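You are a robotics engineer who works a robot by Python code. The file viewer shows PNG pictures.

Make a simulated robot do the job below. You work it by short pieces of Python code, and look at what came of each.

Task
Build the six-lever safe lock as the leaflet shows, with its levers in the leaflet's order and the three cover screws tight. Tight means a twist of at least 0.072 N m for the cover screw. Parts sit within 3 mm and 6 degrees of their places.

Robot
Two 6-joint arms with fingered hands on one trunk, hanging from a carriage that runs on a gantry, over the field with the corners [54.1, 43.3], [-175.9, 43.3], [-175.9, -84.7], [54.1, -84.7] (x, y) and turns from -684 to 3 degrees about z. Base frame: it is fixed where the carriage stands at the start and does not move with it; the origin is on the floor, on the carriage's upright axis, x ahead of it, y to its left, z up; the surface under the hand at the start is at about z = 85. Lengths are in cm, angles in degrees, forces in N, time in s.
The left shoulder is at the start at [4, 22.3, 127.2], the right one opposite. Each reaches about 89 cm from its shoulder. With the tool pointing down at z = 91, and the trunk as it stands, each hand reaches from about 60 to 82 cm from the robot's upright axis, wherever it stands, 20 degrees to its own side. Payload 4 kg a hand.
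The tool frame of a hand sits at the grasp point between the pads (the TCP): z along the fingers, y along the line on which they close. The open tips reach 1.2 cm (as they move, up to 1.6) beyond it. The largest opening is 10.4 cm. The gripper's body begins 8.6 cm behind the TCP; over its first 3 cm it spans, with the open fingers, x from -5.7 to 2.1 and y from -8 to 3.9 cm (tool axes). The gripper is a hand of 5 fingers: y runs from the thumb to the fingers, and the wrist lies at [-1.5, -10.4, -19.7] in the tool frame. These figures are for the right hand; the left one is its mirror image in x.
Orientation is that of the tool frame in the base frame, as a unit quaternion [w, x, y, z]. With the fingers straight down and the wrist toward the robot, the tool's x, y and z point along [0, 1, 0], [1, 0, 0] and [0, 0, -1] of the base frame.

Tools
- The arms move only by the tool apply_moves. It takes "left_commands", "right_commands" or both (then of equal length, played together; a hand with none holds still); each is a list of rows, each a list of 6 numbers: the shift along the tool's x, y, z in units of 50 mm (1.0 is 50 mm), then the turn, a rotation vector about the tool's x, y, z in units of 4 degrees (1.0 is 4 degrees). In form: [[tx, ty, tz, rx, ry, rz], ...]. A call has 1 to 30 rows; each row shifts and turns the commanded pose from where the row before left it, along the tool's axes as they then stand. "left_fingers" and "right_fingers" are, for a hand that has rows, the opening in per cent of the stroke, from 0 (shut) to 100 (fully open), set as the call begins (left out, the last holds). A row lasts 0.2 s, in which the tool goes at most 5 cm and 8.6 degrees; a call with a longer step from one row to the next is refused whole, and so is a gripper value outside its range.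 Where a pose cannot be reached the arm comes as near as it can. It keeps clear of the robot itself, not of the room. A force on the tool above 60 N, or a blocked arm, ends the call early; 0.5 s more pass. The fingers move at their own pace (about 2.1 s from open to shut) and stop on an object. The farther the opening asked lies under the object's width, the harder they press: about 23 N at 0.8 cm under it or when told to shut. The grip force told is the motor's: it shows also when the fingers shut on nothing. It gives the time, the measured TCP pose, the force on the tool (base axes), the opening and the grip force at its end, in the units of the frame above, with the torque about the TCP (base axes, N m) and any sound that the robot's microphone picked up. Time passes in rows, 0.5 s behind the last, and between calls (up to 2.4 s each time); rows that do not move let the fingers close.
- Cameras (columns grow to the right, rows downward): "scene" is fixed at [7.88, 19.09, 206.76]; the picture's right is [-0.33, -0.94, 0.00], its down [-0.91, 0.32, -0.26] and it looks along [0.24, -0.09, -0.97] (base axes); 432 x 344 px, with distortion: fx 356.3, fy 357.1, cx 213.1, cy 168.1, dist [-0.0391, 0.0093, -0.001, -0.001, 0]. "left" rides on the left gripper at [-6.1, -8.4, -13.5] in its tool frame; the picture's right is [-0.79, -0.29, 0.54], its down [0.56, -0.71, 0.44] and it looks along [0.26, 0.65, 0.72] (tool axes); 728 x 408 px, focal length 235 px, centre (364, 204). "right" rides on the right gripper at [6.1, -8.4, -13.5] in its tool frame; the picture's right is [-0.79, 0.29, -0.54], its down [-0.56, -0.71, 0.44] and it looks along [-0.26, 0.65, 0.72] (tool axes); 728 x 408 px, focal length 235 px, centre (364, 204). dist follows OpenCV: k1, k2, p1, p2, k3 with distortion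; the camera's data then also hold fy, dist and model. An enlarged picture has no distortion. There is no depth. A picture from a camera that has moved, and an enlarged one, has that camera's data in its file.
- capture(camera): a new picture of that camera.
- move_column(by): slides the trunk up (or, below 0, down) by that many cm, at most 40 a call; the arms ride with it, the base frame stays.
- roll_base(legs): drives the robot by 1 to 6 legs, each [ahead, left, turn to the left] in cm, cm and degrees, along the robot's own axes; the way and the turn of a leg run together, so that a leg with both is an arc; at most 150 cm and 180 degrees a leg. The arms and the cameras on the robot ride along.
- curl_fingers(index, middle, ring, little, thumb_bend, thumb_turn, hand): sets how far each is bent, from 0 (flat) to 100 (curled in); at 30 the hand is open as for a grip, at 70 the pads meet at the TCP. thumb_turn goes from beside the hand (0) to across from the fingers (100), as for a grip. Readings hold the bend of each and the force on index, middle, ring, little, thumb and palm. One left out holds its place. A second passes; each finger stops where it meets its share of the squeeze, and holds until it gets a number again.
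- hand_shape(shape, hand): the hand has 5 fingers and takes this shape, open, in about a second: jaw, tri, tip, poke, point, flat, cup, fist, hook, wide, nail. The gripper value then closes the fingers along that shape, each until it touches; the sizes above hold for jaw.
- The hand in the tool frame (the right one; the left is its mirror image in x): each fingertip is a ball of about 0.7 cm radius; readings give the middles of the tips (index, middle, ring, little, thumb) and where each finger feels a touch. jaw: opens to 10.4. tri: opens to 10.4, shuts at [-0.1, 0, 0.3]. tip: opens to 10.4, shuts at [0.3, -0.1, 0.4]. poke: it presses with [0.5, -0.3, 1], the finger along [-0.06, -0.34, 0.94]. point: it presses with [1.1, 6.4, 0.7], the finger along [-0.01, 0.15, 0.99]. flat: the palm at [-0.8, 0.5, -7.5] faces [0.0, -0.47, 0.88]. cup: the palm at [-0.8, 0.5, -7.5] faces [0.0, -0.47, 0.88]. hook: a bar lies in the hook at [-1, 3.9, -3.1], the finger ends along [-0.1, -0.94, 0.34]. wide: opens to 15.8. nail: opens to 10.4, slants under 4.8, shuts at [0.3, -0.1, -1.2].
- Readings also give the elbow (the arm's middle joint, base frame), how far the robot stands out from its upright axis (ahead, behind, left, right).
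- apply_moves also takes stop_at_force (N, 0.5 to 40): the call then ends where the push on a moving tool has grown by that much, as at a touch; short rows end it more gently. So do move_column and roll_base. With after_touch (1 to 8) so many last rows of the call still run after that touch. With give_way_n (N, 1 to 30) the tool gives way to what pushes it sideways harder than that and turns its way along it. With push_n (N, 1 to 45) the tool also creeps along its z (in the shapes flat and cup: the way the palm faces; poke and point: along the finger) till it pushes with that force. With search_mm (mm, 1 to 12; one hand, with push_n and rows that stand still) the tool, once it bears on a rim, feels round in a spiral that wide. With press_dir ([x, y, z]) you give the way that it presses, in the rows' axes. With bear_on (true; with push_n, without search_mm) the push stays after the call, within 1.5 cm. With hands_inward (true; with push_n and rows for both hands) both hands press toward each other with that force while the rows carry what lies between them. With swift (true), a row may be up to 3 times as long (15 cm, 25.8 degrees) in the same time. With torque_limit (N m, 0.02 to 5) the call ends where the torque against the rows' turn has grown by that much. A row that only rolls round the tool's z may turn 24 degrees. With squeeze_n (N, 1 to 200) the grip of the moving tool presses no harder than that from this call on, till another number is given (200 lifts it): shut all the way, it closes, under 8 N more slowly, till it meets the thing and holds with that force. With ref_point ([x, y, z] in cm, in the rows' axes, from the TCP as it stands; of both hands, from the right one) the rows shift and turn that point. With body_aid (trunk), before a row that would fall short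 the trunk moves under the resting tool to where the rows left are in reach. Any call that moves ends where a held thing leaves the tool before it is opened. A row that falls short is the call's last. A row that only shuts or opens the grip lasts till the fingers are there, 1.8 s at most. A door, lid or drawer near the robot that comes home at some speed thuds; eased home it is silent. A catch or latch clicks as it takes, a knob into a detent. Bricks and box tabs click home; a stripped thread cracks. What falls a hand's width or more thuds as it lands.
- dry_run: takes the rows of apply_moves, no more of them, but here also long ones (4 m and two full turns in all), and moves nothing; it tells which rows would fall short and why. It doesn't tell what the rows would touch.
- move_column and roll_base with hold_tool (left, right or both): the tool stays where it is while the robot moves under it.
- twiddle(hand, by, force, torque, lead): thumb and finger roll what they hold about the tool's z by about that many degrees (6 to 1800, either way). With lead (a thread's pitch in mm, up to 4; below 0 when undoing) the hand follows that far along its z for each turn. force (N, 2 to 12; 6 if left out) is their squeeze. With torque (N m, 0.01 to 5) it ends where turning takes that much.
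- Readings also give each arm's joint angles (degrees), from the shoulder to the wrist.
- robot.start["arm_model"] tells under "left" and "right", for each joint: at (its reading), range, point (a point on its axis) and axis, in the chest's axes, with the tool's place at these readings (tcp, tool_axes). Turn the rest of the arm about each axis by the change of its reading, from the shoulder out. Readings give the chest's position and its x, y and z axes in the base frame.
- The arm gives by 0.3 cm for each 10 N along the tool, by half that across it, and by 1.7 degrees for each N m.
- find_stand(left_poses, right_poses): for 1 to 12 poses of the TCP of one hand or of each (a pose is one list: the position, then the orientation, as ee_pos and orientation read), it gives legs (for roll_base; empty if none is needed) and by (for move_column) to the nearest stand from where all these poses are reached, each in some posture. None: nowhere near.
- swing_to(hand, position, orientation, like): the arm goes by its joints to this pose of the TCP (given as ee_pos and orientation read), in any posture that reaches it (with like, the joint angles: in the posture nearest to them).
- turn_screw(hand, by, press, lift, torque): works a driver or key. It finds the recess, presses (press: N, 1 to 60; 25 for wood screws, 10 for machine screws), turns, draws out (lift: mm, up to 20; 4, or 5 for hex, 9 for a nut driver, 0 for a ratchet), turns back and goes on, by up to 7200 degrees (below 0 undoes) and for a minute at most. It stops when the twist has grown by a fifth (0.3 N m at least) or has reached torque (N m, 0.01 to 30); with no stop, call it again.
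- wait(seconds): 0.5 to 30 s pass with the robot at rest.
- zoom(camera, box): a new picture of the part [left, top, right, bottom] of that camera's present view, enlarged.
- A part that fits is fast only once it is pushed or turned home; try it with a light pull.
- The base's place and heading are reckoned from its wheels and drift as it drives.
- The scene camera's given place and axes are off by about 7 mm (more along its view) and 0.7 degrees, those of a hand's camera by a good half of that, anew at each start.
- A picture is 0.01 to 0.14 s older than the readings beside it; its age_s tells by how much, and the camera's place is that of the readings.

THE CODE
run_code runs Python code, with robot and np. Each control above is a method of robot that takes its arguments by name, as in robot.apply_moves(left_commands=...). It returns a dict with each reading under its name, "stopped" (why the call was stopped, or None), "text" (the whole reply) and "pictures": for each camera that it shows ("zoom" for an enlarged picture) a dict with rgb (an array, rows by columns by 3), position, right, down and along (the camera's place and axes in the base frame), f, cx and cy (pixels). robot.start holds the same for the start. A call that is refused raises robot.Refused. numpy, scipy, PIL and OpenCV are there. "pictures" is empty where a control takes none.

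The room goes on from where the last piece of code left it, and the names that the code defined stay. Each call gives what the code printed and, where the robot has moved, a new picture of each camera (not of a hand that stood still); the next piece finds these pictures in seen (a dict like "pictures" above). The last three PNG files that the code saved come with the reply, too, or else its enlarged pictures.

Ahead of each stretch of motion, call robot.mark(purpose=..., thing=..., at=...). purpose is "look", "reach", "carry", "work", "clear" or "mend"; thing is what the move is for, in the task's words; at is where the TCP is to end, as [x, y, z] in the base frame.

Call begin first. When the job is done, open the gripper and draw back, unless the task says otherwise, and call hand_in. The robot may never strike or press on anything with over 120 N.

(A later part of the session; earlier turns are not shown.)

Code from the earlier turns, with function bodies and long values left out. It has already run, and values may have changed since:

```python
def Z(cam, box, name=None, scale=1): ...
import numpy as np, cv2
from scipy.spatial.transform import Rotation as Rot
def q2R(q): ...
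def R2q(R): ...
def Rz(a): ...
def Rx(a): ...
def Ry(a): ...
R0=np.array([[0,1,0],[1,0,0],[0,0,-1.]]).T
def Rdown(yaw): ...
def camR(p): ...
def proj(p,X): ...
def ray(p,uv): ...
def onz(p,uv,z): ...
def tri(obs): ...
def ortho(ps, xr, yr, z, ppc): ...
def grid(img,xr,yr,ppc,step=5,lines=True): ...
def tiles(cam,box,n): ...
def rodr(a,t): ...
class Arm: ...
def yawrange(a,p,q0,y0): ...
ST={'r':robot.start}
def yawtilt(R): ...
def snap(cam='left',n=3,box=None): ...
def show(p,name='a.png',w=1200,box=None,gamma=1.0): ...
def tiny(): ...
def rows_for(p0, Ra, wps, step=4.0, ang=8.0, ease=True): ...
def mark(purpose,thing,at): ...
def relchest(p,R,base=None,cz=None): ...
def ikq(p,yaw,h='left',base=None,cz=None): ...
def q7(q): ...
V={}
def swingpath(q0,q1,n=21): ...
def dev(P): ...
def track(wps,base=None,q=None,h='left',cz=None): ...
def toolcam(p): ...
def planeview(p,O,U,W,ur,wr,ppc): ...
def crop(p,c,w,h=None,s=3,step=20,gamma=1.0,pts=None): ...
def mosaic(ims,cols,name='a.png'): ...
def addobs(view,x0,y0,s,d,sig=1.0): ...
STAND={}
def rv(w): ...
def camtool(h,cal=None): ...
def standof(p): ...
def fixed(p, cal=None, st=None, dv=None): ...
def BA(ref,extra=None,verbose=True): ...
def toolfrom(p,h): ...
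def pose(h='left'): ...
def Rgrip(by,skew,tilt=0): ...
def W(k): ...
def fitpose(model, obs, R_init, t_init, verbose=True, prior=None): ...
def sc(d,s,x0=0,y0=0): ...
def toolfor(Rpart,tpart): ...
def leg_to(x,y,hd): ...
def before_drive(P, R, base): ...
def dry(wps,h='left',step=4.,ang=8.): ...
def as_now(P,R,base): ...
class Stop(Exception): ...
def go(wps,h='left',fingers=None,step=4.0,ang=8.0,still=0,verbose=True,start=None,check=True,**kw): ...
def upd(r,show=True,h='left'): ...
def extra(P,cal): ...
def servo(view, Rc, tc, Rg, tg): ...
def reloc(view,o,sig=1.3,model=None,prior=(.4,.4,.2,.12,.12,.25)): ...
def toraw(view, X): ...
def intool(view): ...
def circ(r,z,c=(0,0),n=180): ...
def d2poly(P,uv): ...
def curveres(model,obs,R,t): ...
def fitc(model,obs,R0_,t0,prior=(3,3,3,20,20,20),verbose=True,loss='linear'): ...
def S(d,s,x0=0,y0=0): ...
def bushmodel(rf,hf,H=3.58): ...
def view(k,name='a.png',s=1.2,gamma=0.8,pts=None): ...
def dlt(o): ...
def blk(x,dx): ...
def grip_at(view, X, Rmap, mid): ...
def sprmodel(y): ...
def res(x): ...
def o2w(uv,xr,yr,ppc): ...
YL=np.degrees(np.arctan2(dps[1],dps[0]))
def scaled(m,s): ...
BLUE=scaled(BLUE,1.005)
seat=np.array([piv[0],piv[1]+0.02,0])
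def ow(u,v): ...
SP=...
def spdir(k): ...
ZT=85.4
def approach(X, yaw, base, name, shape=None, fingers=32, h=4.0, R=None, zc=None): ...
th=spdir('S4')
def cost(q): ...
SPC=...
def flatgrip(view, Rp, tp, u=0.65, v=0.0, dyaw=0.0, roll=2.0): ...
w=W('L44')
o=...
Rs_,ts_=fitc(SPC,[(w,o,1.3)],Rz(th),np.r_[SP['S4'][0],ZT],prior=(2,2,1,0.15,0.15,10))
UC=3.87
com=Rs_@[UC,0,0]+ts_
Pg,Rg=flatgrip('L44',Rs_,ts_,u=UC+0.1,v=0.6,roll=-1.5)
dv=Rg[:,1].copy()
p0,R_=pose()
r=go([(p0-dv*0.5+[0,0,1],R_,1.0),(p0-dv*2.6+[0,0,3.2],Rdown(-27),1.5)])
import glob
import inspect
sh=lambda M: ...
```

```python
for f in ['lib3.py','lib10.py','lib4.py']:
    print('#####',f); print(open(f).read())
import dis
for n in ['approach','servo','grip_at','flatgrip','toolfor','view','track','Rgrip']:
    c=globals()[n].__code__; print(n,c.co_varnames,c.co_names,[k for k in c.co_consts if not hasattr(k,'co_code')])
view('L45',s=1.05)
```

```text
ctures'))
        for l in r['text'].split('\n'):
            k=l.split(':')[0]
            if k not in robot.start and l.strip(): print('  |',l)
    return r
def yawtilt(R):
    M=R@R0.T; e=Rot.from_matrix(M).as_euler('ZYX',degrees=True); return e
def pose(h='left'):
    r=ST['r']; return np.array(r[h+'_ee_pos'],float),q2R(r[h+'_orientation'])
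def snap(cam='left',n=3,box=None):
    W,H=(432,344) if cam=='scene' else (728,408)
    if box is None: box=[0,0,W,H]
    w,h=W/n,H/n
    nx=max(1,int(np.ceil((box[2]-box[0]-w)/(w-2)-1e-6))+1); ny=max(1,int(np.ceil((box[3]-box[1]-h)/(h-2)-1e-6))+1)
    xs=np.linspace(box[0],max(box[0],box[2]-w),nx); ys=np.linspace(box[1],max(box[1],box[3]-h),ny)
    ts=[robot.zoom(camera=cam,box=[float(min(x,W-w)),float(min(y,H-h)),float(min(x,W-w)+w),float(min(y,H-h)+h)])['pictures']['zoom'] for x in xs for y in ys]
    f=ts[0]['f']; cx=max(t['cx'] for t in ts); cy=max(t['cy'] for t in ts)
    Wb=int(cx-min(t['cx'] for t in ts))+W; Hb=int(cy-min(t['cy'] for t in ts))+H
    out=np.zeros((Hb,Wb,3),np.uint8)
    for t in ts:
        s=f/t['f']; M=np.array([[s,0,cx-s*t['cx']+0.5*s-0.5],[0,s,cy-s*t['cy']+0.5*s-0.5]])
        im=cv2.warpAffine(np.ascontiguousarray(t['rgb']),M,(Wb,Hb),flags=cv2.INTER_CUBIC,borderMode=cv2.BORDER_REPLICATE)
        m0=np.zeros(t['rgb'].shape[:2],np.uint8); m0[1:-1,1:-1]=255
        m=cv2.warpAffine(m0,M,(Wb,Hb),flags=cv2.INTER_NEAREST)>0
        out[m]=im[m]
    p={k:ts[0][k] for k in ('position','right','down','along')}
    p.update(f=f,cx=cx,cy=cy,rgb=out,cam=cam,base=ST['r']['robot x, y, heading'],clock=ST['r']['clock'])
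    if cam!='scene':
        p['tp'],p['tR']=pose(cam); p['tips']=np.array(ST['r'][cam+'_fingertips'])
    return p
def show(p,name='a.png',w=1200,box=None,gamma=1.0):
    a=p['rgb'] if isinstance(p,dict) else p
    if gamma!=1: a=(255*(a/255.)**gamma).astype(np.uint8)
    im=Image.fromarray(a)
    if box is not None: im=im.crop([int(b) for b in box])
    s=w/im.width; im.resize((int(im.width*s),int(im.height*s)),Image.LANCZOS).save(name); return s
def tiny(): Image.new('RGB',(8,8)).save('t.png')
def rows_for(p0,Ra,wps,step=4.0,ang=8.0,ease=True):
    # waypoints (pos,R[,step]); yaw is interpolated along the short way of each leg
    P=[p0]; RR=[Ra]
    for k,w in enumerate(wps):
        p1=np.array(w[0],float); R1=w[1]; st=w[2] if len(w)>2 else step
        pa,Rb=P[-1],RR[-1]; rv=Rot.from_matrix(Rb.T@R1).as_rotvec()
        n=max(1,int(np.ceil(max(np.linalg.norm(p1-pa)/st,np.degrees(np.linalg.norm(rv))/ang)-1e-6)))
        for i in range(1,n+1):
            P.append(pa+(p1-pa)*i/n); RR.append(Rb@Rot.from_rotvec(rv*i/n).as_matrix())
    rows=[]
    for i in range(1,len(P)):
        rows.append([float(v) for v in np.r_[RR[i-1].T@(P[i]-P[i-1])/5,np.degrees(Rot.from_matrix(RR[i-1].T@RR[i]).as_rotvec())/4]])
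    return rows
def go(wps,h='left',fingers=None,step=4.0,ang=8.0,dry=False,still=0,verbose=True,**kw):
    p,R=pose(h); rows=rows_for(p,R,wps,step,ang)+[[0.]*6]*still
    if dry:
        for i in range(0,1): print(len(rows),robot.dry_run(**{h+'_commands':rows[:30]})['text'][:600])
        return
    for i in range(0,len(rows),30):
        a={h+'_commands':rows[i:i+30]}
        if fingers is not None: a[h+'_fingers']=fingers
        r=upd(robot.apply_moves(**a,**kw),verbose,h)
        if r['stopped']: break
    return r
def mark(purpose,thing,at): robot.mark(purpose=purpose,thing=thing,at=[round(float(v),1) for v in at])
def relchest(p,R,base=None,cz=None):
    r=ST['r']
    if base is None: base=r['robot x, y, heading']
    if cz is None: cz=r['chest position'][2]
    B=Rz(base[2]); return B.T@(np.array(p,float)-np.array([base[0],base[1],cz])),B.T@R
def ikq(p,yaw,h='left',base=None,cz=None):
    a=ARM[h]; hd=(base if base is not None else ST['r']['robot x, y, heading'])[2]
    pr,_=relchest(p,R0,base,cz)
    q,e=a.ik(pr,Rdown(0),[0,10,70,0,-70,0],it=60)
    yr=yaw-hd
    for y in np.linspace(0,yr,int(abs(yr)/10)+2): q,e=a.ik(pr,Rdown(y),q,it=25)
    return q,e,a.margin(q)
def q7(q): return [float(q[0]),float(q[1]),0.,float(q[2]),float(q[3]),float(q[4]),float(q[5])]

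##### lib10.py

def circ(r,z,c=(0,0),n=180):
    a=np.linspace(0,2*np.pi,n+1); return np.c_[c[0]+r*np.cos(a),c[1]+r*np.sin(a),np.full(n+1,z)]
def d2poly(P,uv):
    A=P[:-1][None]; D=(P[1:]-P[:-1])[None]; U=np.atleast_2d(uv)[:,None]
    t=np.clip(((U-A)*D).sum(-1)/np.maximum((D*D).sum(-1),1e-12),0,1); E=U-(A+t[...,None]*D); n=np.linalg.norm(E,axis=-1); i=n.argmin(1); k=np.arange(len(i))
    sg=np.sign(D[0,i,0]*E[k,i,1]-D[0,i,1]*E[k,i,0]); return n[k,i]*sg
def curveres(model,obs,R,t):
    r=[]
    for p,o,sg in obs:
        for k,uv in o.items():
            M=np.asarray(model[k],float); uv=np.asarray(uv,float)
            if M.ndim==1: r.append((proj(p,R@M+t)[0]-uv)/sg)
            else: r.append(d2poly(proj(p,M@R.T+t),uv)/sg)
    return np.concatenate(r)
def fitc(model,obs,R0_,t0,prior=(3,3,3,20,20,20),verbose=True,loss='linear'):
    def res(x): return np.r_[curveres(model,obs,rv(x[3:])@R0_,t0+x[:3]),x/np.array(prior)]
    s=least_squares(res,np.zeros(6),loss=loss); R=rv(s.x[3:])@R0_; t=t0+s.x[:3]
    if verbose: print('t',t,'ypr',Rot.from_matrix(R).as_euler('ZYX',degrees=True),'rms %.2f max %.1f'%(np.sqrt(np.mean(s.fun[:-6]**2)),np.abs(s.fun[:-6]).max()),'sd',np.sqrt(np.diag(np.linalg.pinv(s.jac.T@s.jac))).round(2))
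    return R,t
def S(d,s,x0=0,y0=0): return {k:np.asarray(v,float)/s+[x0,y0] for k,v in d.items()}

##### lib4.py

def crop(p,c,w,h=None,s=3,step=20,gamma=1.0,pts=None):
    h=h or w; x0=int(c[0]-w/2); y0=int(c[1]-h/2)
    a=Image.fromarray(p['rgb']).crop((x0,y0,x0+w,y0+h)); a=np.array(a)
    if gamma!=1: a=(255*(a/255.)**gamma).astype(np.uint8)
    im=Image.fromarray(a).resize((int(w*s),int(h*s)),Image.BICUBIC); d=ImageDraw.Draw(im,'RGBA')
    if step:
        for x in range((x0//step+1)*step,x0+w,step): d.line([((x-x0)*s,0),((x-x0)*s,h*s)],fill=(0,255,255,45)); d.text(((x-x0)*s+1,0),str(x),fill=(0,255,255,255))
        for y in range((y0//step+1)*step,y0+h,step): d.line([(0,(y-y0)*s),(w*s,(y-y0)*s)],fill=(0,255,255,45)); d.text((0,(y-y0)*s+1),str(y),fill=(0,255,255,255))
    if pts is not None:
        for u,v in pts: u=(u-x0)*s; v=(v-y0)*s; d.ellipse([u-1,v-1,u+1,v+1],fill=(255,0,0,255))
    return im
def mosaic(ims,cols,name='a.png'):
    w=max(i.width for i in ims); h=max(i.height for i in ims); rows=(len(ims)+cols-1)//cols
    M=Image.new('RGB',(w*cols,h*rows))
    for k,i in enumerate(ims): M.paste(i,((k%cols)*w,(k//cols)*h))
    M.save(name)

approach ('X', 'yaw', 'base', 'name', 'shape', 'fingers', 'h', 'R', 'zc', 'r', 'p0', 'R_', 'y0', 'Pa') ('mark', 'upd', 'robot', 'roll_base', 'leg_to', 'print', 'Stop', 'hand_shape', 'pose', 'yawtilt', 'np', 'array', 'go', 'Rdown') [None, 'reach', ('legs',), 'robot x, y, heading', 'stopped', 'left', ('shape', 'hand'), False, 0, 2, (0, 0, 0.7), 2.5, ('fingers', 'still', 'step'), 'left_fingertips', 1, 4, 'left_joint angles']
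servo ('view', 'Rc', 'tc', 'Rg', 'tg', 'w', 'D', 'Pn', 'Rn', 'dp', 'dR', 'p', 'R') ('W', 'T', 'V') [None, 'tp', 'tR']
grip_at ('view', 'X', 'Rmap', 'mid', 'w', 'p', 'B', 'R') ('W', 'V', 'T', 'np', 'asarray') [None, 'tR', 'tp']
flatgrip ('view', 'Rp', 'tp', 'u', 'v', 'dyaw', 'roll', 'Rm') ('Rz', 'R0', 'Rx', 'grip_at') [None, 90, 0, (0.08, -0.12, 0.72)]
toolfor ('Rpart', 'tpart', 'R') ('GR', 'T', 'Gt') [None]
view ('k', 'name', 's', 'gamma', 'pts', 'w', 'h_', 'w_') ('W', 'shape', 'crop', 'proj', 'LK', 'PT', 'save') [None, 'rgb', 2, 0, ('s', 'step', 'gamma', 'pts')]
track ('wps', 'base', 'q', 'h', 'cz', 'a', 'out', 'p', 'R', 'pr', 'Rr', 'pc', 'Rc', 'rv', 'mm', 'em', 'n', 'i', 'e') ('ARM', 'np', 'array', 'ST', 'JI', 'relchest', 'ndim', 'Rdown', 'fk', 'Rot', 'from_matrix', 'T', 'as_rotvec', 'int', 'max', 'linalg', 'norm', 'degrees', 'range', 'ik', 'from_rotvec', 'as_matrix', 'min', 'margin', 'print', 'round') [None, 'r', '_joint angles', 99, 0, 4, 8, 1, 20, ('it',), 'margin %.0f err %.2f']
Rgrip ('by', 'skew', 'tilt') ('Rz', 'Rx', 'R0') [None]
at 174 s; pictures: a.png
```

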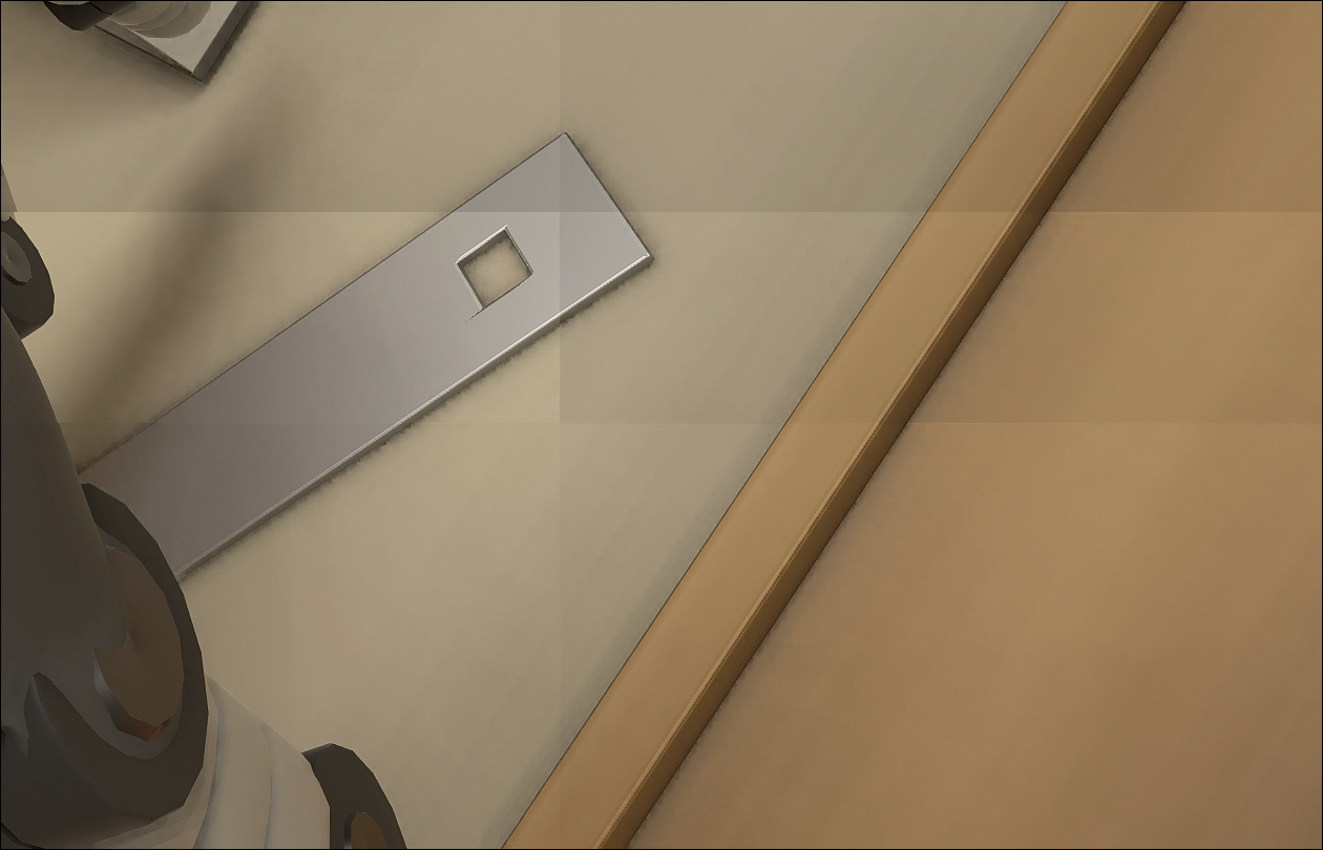

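```python
o=dict(b=(566,132),d=(653,256),q1=(456,264),q2=(505,227),q3=(533,273),q4=(483,310),near=[(250,527),(500,359)],far=[(150,421),(400,249)])
Rs,ts=fitc(SPC,[(W('L45'),S(o,1.05),1.3)],Rz(-114),np.array([54.7,41.6,ZT]),prior=(2,2,1,.15,.15,10))
com=Rs@[UC,0,0.17]+ts; print('com',com)
w=W('L45')
for uv in [(1065,2),(503,848),(1185,2),(628,848)]: print(onz(w,np.array(uv)/1.05,ZT+1.1))
print(ST['r']['text'])
import dis
dis.dis(grip_at); 
```

```text
t [54.708 41.698 85.914] ypr [-113.986    0.032   -0.006] rms 0.77 max 1.3 sd [0.06 0.01 0.09 0.15 0.15 0.18]
com [53.135 38.162 86.081]
[[47.725 29.712 86.5  ]]
[[47.767 40.602 86.5  ]]
[[46.714 29.276 86.5  ]]
[[46.757 39.718 86.5  ]]
clock: 173.9
left_ee_pos: [51.93, 38.39, 89.52]
left_orientation: [0.0, 0.853, 0.522, -0.002]
left_ft_force: [0.4, -0.4, 0.1]
left_wrist_torque: [0.01, -0.02, -0.04]
left_opening: 9.57
left_grip_force: 0.0
left_shape: nail
left_bend: [31.0, 91.0, 95.0, 96.0, 34.0, 98.0]
left_finger forces: [0.0, 0.1, 0.0, 0.0, 0.1, 0.1]
left_fingertips: [[-1.06, 5.71, 0.25], [0.92, -0.27, -4.49], [2.64, -0.81, -5.57], [4.18, -0.92, -6.18], [-0.04, -5.96, 0.25]]
left_joint angles: [-9.3, 14.1, 0.0, 91.7, 33.3, -49.6, -32.9]
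left_elbow: [13.15, 39.56, 118.06]
right_ee_pos: [52.82, -26.42, 118.39]
right_orientation: [0.155, 0.856, 0.474, -0.136]
right_ft_force: [0.0, -0.9, -0.6]
right_wrist_torque: [0.01, 0.02, -0.02]
right_opening: 10.36
right_grip_force: 0.1
right_shape: jaw
right_bend: [30.0, 30.0, 30.0, 30.0, 30.0, 98.0]
right_finger forces: [0.0, 0.0, 0.0, 0.0, 0.0, 0.0]
right_fingertips: [[1.01, 5.8, 0.31], [-1.08, 5.94, 0.36], [-3.07, 5.89, 0.0], [-5.48, 5.53, -1.79], [-0.04, -5.86, 0.21]]
right_joint angles: [5.0, 17.3, 0.0, 132.2, 157.5, 104.8, -166.6]
right_elbow: [19.36, -24.53, 118.93]
trunk travel left (down, up): [-68.9, 11.1]
robot x, y, heading: [10.72, 8.65, -1.8]
stands out: [50.4, 9.4, 41.9, 40.8]
chest position: [10.43, 8.74, 151.68]
chest axes: [[0.9994, -0.0347, 0.0], [0.0347, 0.9994, 0.0], [0.0, 0.0, 1.0]]
stops so far: 1
  9           RESUME                   0

 11           LOAD_GLOBAL              1 (W + NULL)
              LOAD_FAST                0 (view)
              CALL                     1
              STORE_FAST               4 (w)
              LOAD_GLOBAL              2 (V)
              LOAD_FAST                0 (view)
              BINARY_SUBSCR
              STORE_FAST_LOAD_FAST    85 (p, p)
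              LOAD_CONST               1 ('tR')
              BINARY_SUBSCR
              LOAD_FAST                4 (w)
              LOAD_CONST               1 ('tR')
              BINARY_SUBSCR
              LOAD_ATTR                4 (T)
              BINARY_OP                4 (@)
              STORE_FAST_LOAD_FAST   102 (B, B)
              LOAD_FAST                2 (Rmap)
              BINARY_OP                4 (@)
              STORE_FAST               7 (R)

 12           LOAD_FAST                5 (p)
              LOAD_CONST               2 ('tp')
              BINARY_SUBSCR
              LOAD_FAST                6 (B)
              LOAD_GLOBAL              6 (np)
              LOAD_ATTR                9 (asarray + NULL|self)
              LOAD_FAST                1 (X)
              CALL                     1
              LOAD_FAST                4 (w)
              LOAD_CONST               2 ('tp')
              BINARY_SUBSCR
              BINARY_OP               10 (-)
              BINARY_OP                4 (@)
              BINARY_OP                0 (+)
              LOAD_FAST                7 (R)
              LOAD_GLOBAL              6 (np)
              LOAD_ATTR                9 (asarray + NULL|self)
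              LOAD_FAST                3 (mid)
              CALL                     1
              BINARY_OP                4 (@)
              BINARY_OP               10 (-)
              LOAD_FAST                7 (R)
              BUILD_TUPLE              2
              RETURN_VALUE
at 174 s; pictures: none, as the robot has not moved
```

```python
w=W('L45')
for z in (85.57,):
    P={k:onz(w,np.array(v)/1.05,z) for k,v in o.items()}
    Rr=Rz(-114)
    for k,v in P.items(): print(k,((v-P['q1'][0])@Rr).round(2).tolist())
    print(P['q1'],P['b'],P['d'])
print([k for k in V if k.startswith('L4')])
V['S20']=snap('scene',6,box=[110,80,200,150]); show(V['S20'],'b.png',w=1000,gamma=0.8)
V['L46']=snap('left',3); V['L46']['stand']=8; show(V['L46'],'a.png',w=1400,gamma=0.8)
```

```text
b [[2.2, 0.7, 0.0]]
d [[2.23, -1.5, 0.0]]
q1 [[0.0, 0.0, 0.0]]
q2 [[0.83, 0.04, 0.0]]
q3 [[0.83, -0.76, 0.0]]
q4 [[0.01, -0.79, 0.0]]
near [[-4.23, -1.51, 0.0], [-0.11, -1.5, 0.0]]
far [[-5.1, 0.75, 0.0], [-0.58, 0.7, 0.0]]
[[52.778 35.695 85.57 ]] [[52.522 33.397 85.57 ]] [[50.505 34.271 85.57 ]]
['L4', 'L4b', 'L40', 'L41', 'L42', 'L43', 'L44', 'L45']
at 174 s; pictures: b.png, a.png
```

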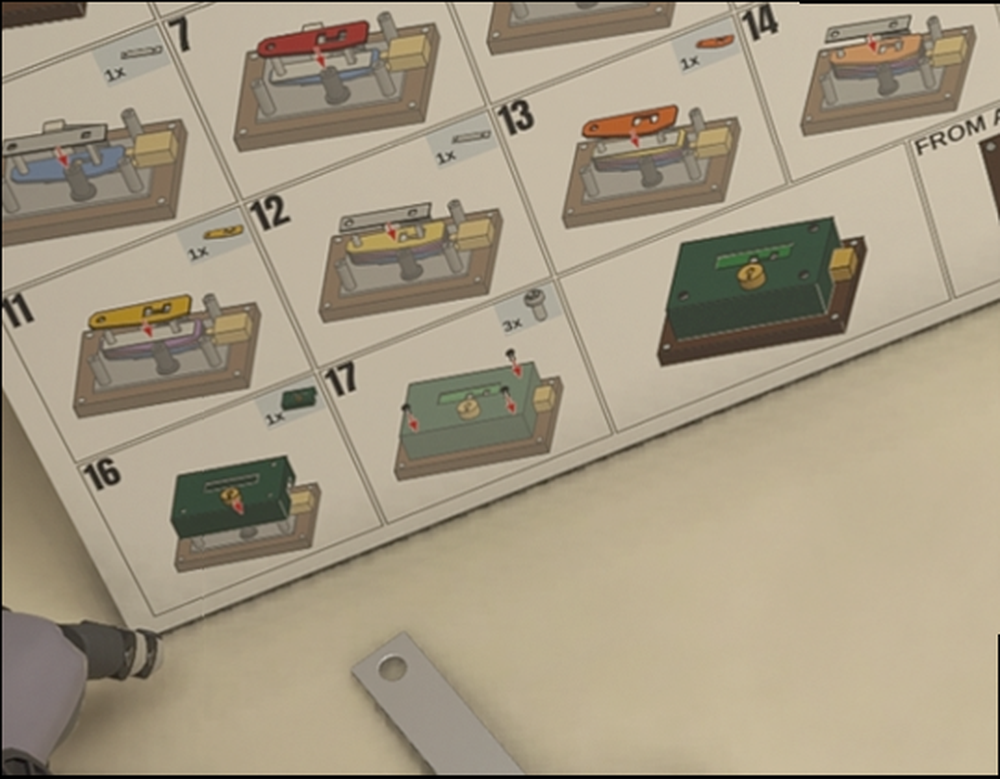

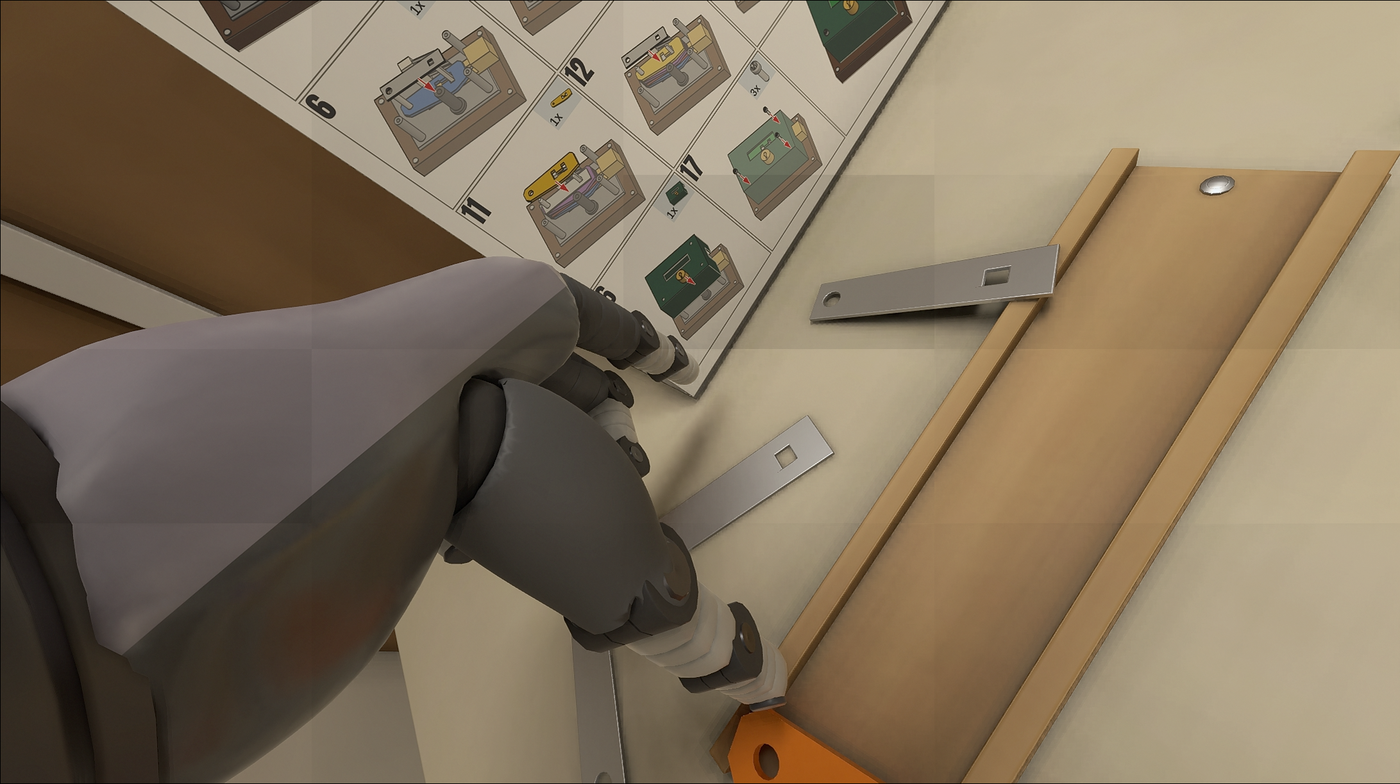

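```python
SPC2=dict(SPC); 
SPC2.update(a=np.array([-0.9,1.1,.17]),b=np.array([8.55,1.1,.17]),d=np.array([8.55,-1.1,.17]),e=np.array([-0.9,-1.1,.17]),q1=np.array([6.35,.4,.17]),q2=np.array([7.16,.4,.17]),q3=np.array([7.16,-.4,.17]),q4=np.array([6.35,-.4,.17]),far=np.array([[-0.9,1.1,.17],[8.55,1.1,.17]]),near=np.array([[-0.9,-1.1,.17],[8.55,-1.1,.17]]))
Rs,ts=fitc(SPC2,[(W('L45'),S(o,1.05),1.3)],Rz(-114),np.array([54.7,41.6,ZT]),prior=(2,2,.15,.15,.15,10))
UC=3.84
com=Rs@[UC,0,0]+ts; print('com',com)
com[2]=ZT
Pg,Rg=grip_at('L45',com,Rdown(-114+90+2),[-0.25,-0.05,-0.87]); print(Pg,yawtilt(Rg))
mark('reach','spacer',Pg)
r=go([(Pg+[0,0,3.5],Rg,0.5),(Pg+[0,0,0.9],Rg,0.8)],fingers=30,still=2)
print(r['left_fingertips'])
V['L47']=snap('left',6,box=[330,195,540,330]); V['L47']['stand']=8; view('L47',s=1.05)
```

```text
t [54.96  41.649 85.474] ypr [-113.995    0.026    0.015] rms 0.80 max 1.6 sd [0.05 0.01 0.08 0.15 0.15 0.18]
com [53.398 38.141 85.472]
[53.538 38.354 84.53 ] [-22.   0.   0.]
t=176.3 stop=None pos=[53.5, 38.31, 85.39] ypr=[-21.8   0.4  -0.4] F=[0.13, 0.11, -0.29] open=3.13 grip=0.0
  | stops so far: 1
[[-0.72, 2.18, -1.17], [1.04, -0.39, -4.79], [2.61, -0.73, -5.53], [4.18, -0.92, -6.18], [-0.16, -2.39, -1.31]]
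at 176 s; pictures: scene, left, a.png
```

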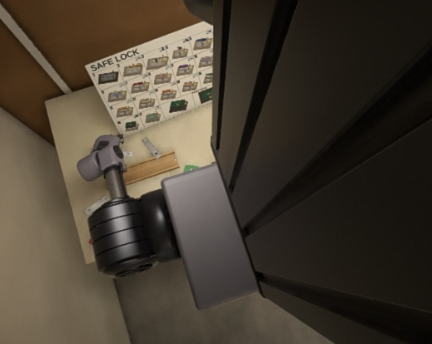

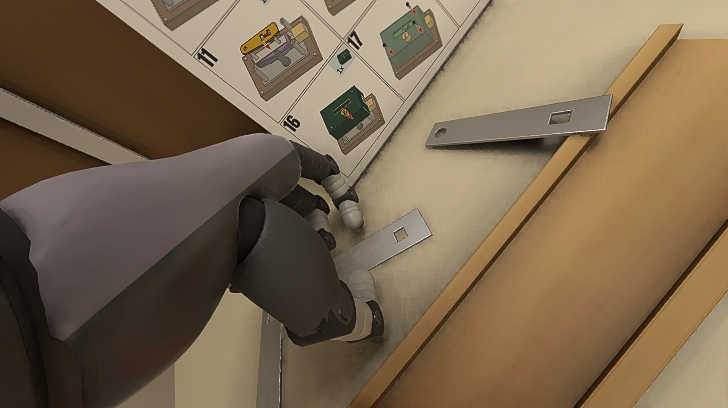

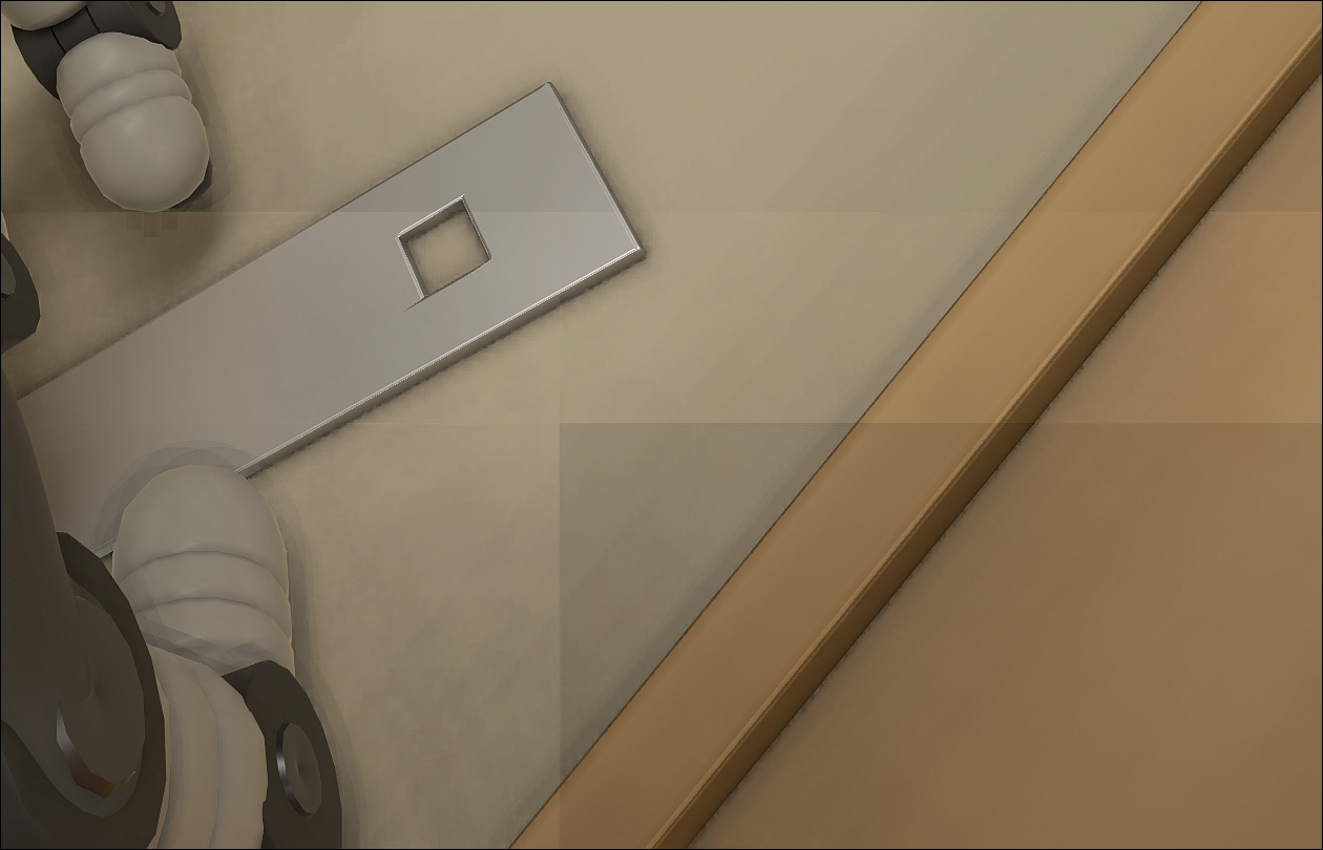

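```python
o=dict(b=(549,82),d=(643,249),q1=(398,235),q2=(464,195),q3=(492,258),q4=(422,298),near=[(300,441),(500,329)],far=[(100,351),(400,171)])
Rs,ts=fitc(SPC2,[(W('L47'),S(o,1.05),1.3)],Rs,ts,prior=(2,2,.15,.15,.15,10))
def intool(view,R,t,X=(0,0,0)):
    w=W(view); return w['tR'].T@(R@np.array(X,float)+t-w['tp']), w['tR'].T@R
print(intool('L47',Rs,ts,[UC,0,0]))
```

```text
t [54.93  41.673 85.318] ypr [-113.708    0.06     0.007] rms 1.03 max 2.0 sd [0.04 0.01 0.06 0.15 0.15 0.18]
(array([-0.165, -0.044,  0.085]), array([[-0.999, -0.032, -0.006],
       [-0.032,  0.999, -0.008],
       [ 0.006, -0.007, -1.   ]]))
at 176 s; pictures: none, as the robot has not moved
```

```python
com=Rs@[UC,0,0]+ts
Pg,Rg=grip_at('L47',com,Rdown(-113.7+90+2),[-0.25,-0.05,-0.87]); print(Pg)
r=go([(Pg+[0,0,0.3],Rg,0.4),(Pg+[0,0,-0.5],Rg,0.2)],stop_at_force=2.5)
print(r['left_fingertips'],r['left_finger forces'],r['left_wrist_torque'])
```

```text
[53.525 38.37  84.444]
t=177.7 stop=stopped in row 5 (left hand): the force on the tool changed by as much as was asked; the commanded pose now lies on the row's line, as far along as the tool got pos=[53.47, 38.45, 84.35] ypr=[-21.8   0.1   0.1] F=[-1.1, -0.8, 1.6] open=3.13 grip=0.1
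  | left_touch: [[-1.15, 1.68, -0.47], -, -, -, -]
  | stops so far: 1
  | stopped in row 5 (left hand): the force on the tool changed by as much as was asked; the commanded pose now lies on the row's line, as far along as the tool got
[[-0.72, 2.18, -1.17], [1.04, -0.39, -4.79], [2.61, -0.73, -5.53], [4.18, -0.92, -6.18], [-0.16, -2.39, -1.31]] [0.9, 0.1, 0.0, 0.1, 0.1, 0.0] [-0.07, -0.02, 0.0]
at 178 s; pictures: scene, left
```

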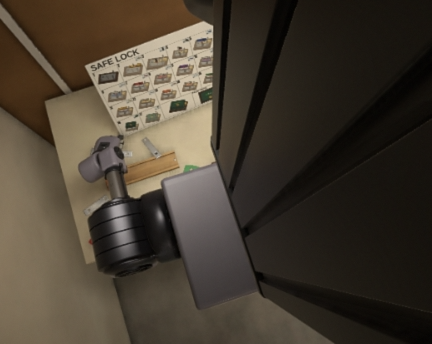

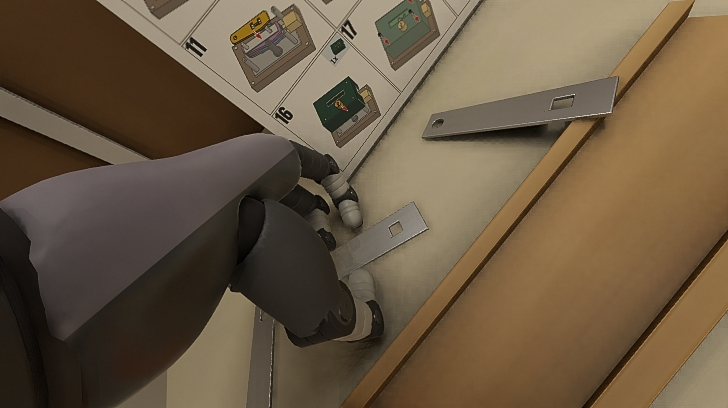

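```python
z6=[0.]*6
r=upd(robot.apply_moves(left_commands=[z6]*3,push_n=3))
print(r['left_fingertips'],r['left_finger forces'])
r=upd(robot.apply_moves(left_commands=[z6]*7,left_fingers=0,squeeze_n=5,push_n=3))
print(r['left_fingertips'],r['left_finger forces'])
V['L48']=snap('left',6,box=[330,195,540,330]); V['L48']['stand']=8; view('L48',s=1.05)
```

```text
t=178.5 stop=None pos=[53.5, 38.45, 84.35] ypr=[-21.8  -0.1   0.1] F=[-0.33, -0.37, 2.28] open=3.12 grip=0.1
  | left_touch: [[-1.08, 1.74, -0.55], -, -, -, -]
  | stops so far: 1
[[-0.9, 2.15, -1.26], [1.04, -0.39, -4.79], [2.61, -0.73, -5.53], [4.18, -0.92, -6.18], [-0.16, -2.39, -1.31]] [2.6, 0.0, 0.1, 0.0, 0.1, 0.1]
t=180.4 stop=None pos=[53.49, 38.48, 84.32] ypr=[-21.8   0.1   0.1] F=[-0.15, -0.37, 2.97] open=1.67 grip=5.2
  | left_touch: [[-0.42, 1.01, -0.54], -, -, -, [0.3, -1.34, -0.59]]
  | stops so far: 1
[[-0.75, 1.33, -1.19], [1.05, -0.29, -5.47], [2.63, -0.59, -6.35], [4.22, -0.9, -6.86], [-0.02, -1.89, -1.4]] [5.2, 0.1, 0.0, 0.0, 5.8, 0.0]
at 180 s; pictures: scene, left, a.png
```

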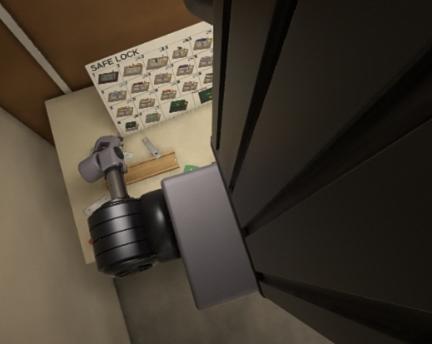

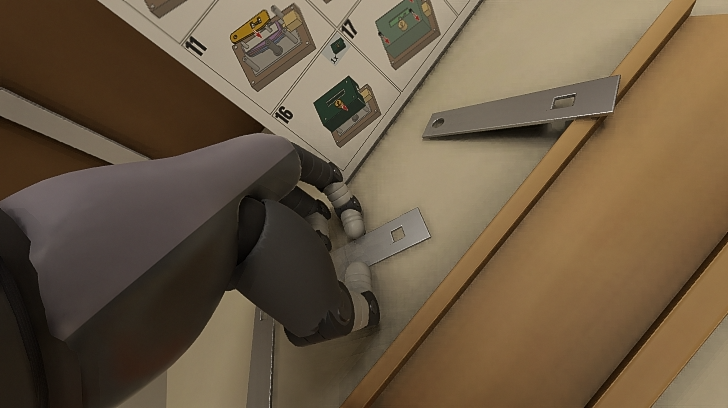

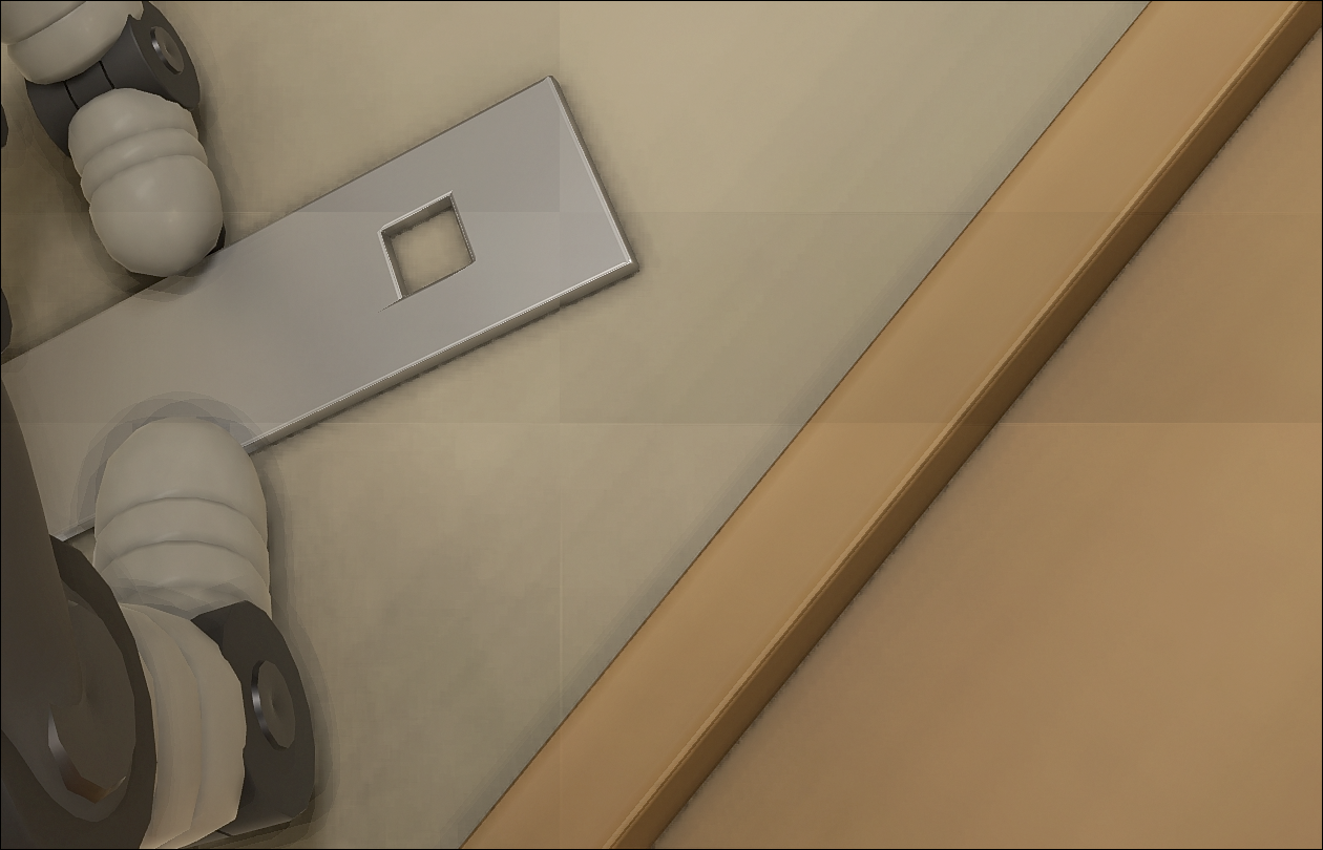

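```python
p,R=pose(); mark('carry','spacer',[33.7,0.3,92])
r=go([(p+[0,0,3.2],R,0.8)],still=1)
print(r['left_fingertips'],r['left_finger forces'])
V['L49']=snap('left',6,box=[330,195,540,330]); V['L49']['stand']=8; view('L49',s=1.05)
```

```text
t=181.7 stop=None pos=[53.44, 38.27, 87.48] ypr=[-21.8   0.    0.2] F=[-0.3, 0.0, -0.4] open=1.47 grip=5.1
  | left_touch: [[-0.28, 0.78, -0.65], -, -, -, [0.48, -1.38, -0.54]]
  | stops so far: 1
[[-0.72, 1.19, -1.17], [1.0, -0.18, -5.69], [2.64, -0.55, -6.37], [4.24, -0.81, -6.95], [-0.02, -1.89, -1.4]] [4.4, 0.0, 0.0, 0.1, 4.5, 0.0]
at 182 s; pictures: scene, left, a.png
```

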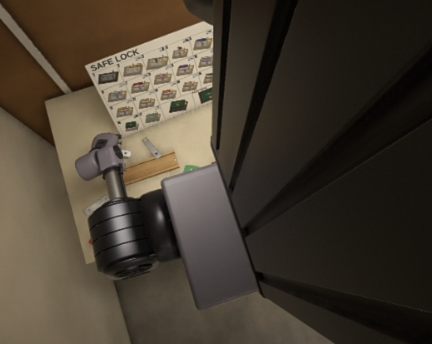

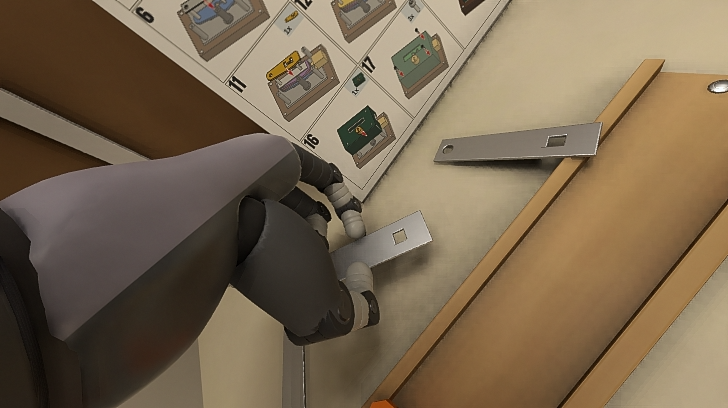

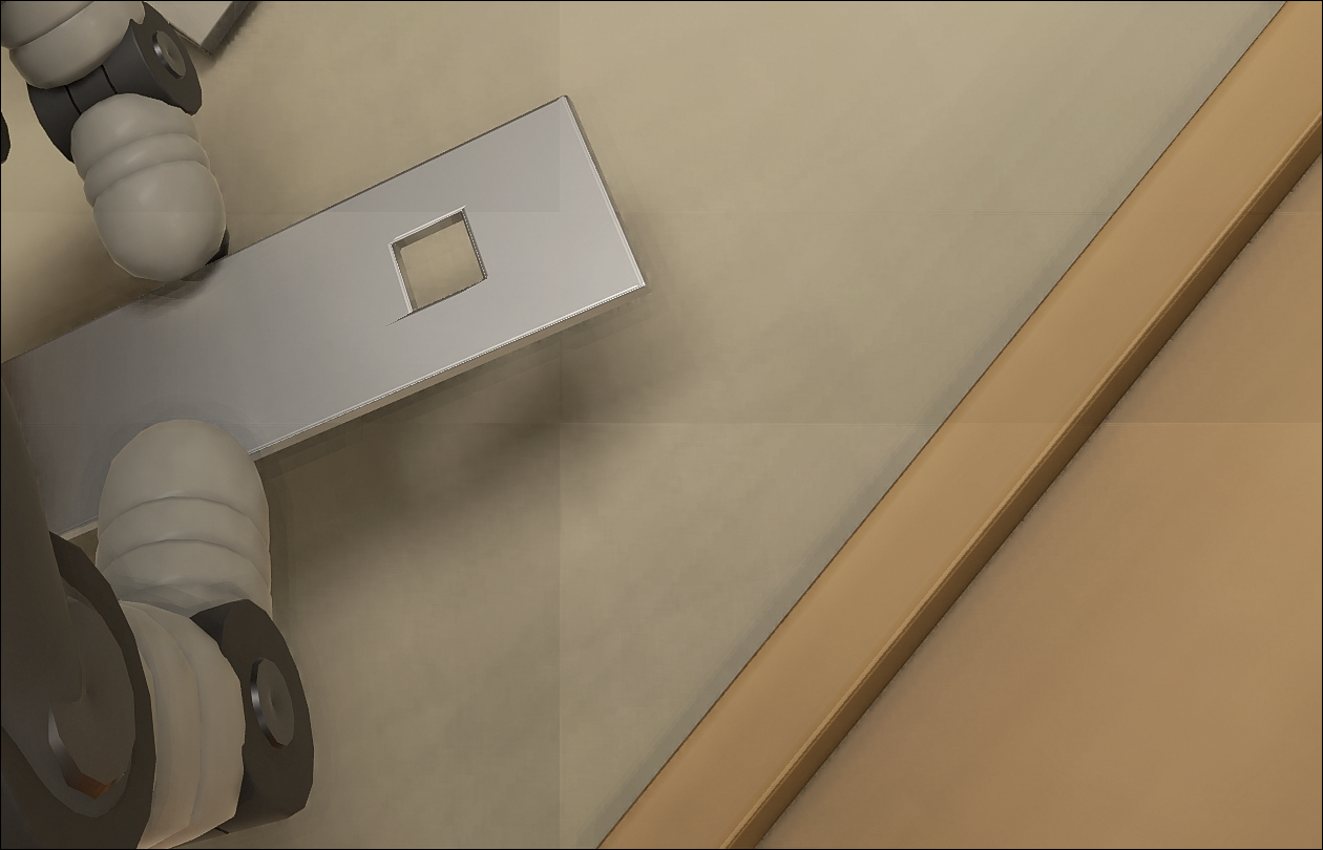

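```python
o48=dict(b=(551,76),d=(633,262),q1=(380,231),q2=(452,192),q3=(475,260),q4=(400,299),near=[(300,419),(500,324)],far=[(100,312),(400,155)])
R8,t8=fitc(SPC2,[(W('L48'),S(o48,1.05),1.3)],Rs,ts,prior=(2,2,.5,.3,.3,10))
a,b=intool('L48',R8,t8,[UC,0,0]); print(a,Rot.from_matrix(R0@b).as_euler('ZYX',degrees=True))
o=dict(b=(567,96),d=(645,285),q1=(389,244),q2=(465,206),q3=(488,278),q4=(410,314),near=[(300,434),(500,347)],far=[(100,316),(400,176)])
R9,t9=fitc(SPC2,[(W('L49'),S(o,1.05),1.3)],R8,t8+[0,0,3.1],prior=(2,2,2,10,10,10))
a,b=intool('L49',R9,t9,[UC,0,0]); print(a,Rot.from_matrix(R0@b).as_euler('ZYX',degrees=True))
```

```text
t [55.022 41.702 85.104] ypr [-117.955    0.147   -0.154] rms 0.94 max 1.7 sd [0.04 0.01 0.06 0.28 0.28 0.22]
[-0.219 -0.165 -0.677] [-96.119   0.033  -0.259]
t [54.915 41.534 88.232] ypr [-118.87     2.72    -0.913] rms 1.33 max 3.3 sd [0.06 0.02 0.1  0.74 0.77 0.38]
[-0.227 -0.278 -0.706] [-97.011   2.434  -0.91 ]
at 182 s; pictures: none, as the robot has not moved
```

```python
Gt,GR=intool('L49',R9,t9)
Rt=Rdown(YL+97.0); Pt=np.array([seat[0],seat[1],93.4])+Rz(YL)@[UC,0,0]-Rt@intool('L49',R9,t9,[UC,0,0])[0]
LB=(0,-26,0)
Pb,Rb=before_drive(Pt,Rt,LB); print(Pt,Pb,yawtilt(Rb),ikq(Pt,yawtilt(Rt)[0],base=LB))
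mark('carry','spacer',Pt)
p,R=pose()
r=go([(p+[-0.5,0,2.2],R,1.2),(Pb,Rb,1.8)],ang=4)
r=upd(robot.roll_base(legs=[leg_to(*LB)])); print(r['robot x, y, heading'],r['left_finger forces'])
V['L50']=snap('left',5,box=[320,175,560,400]); V['L50']['stand']=9; STAND[9]=np.zeros(3); view('L50',s=1.0)
```

```text
[33.959  0.557 92.694] [45.496 34.127 92.694] [5.251 0.    0.   ] (array([-23.256,  -3.491, 105.725,  -8.374, -45.717,   8.463]), 0.0005802009685419438, 19.509120563634006)
t=184.1 stop=None pos=[45.6, 34.25, 92.9] ypr=[ 5.6  0.1 -0.1] F=[0.1, -0.5, -1.3] open=1.47 grip=5.0
  | left_touch: [[-0.28, 0.79, -0.44], -, -, -, [0.43, -1.24, -0.62]]
  | stops so far: 1
t=186.7 stop=None pos=[33.93, 1.17, 93.0] ypr=[ 7.5  0.2 -0.2] F=[1.1, -0.3, -0.5] open=1.47 grip=4.8
  | left_touch: [[-0.29, 0.85, -0.51], -, -, -, [0.45, -1.13, -0.6]]
  | stops so far: 1
[-0.23, -25.56, 0.0] [5.6, 0.0, 0.1, 0.0, 5.6, 0.0]
at 187 s; pictures: scene, right, left, a.png
```

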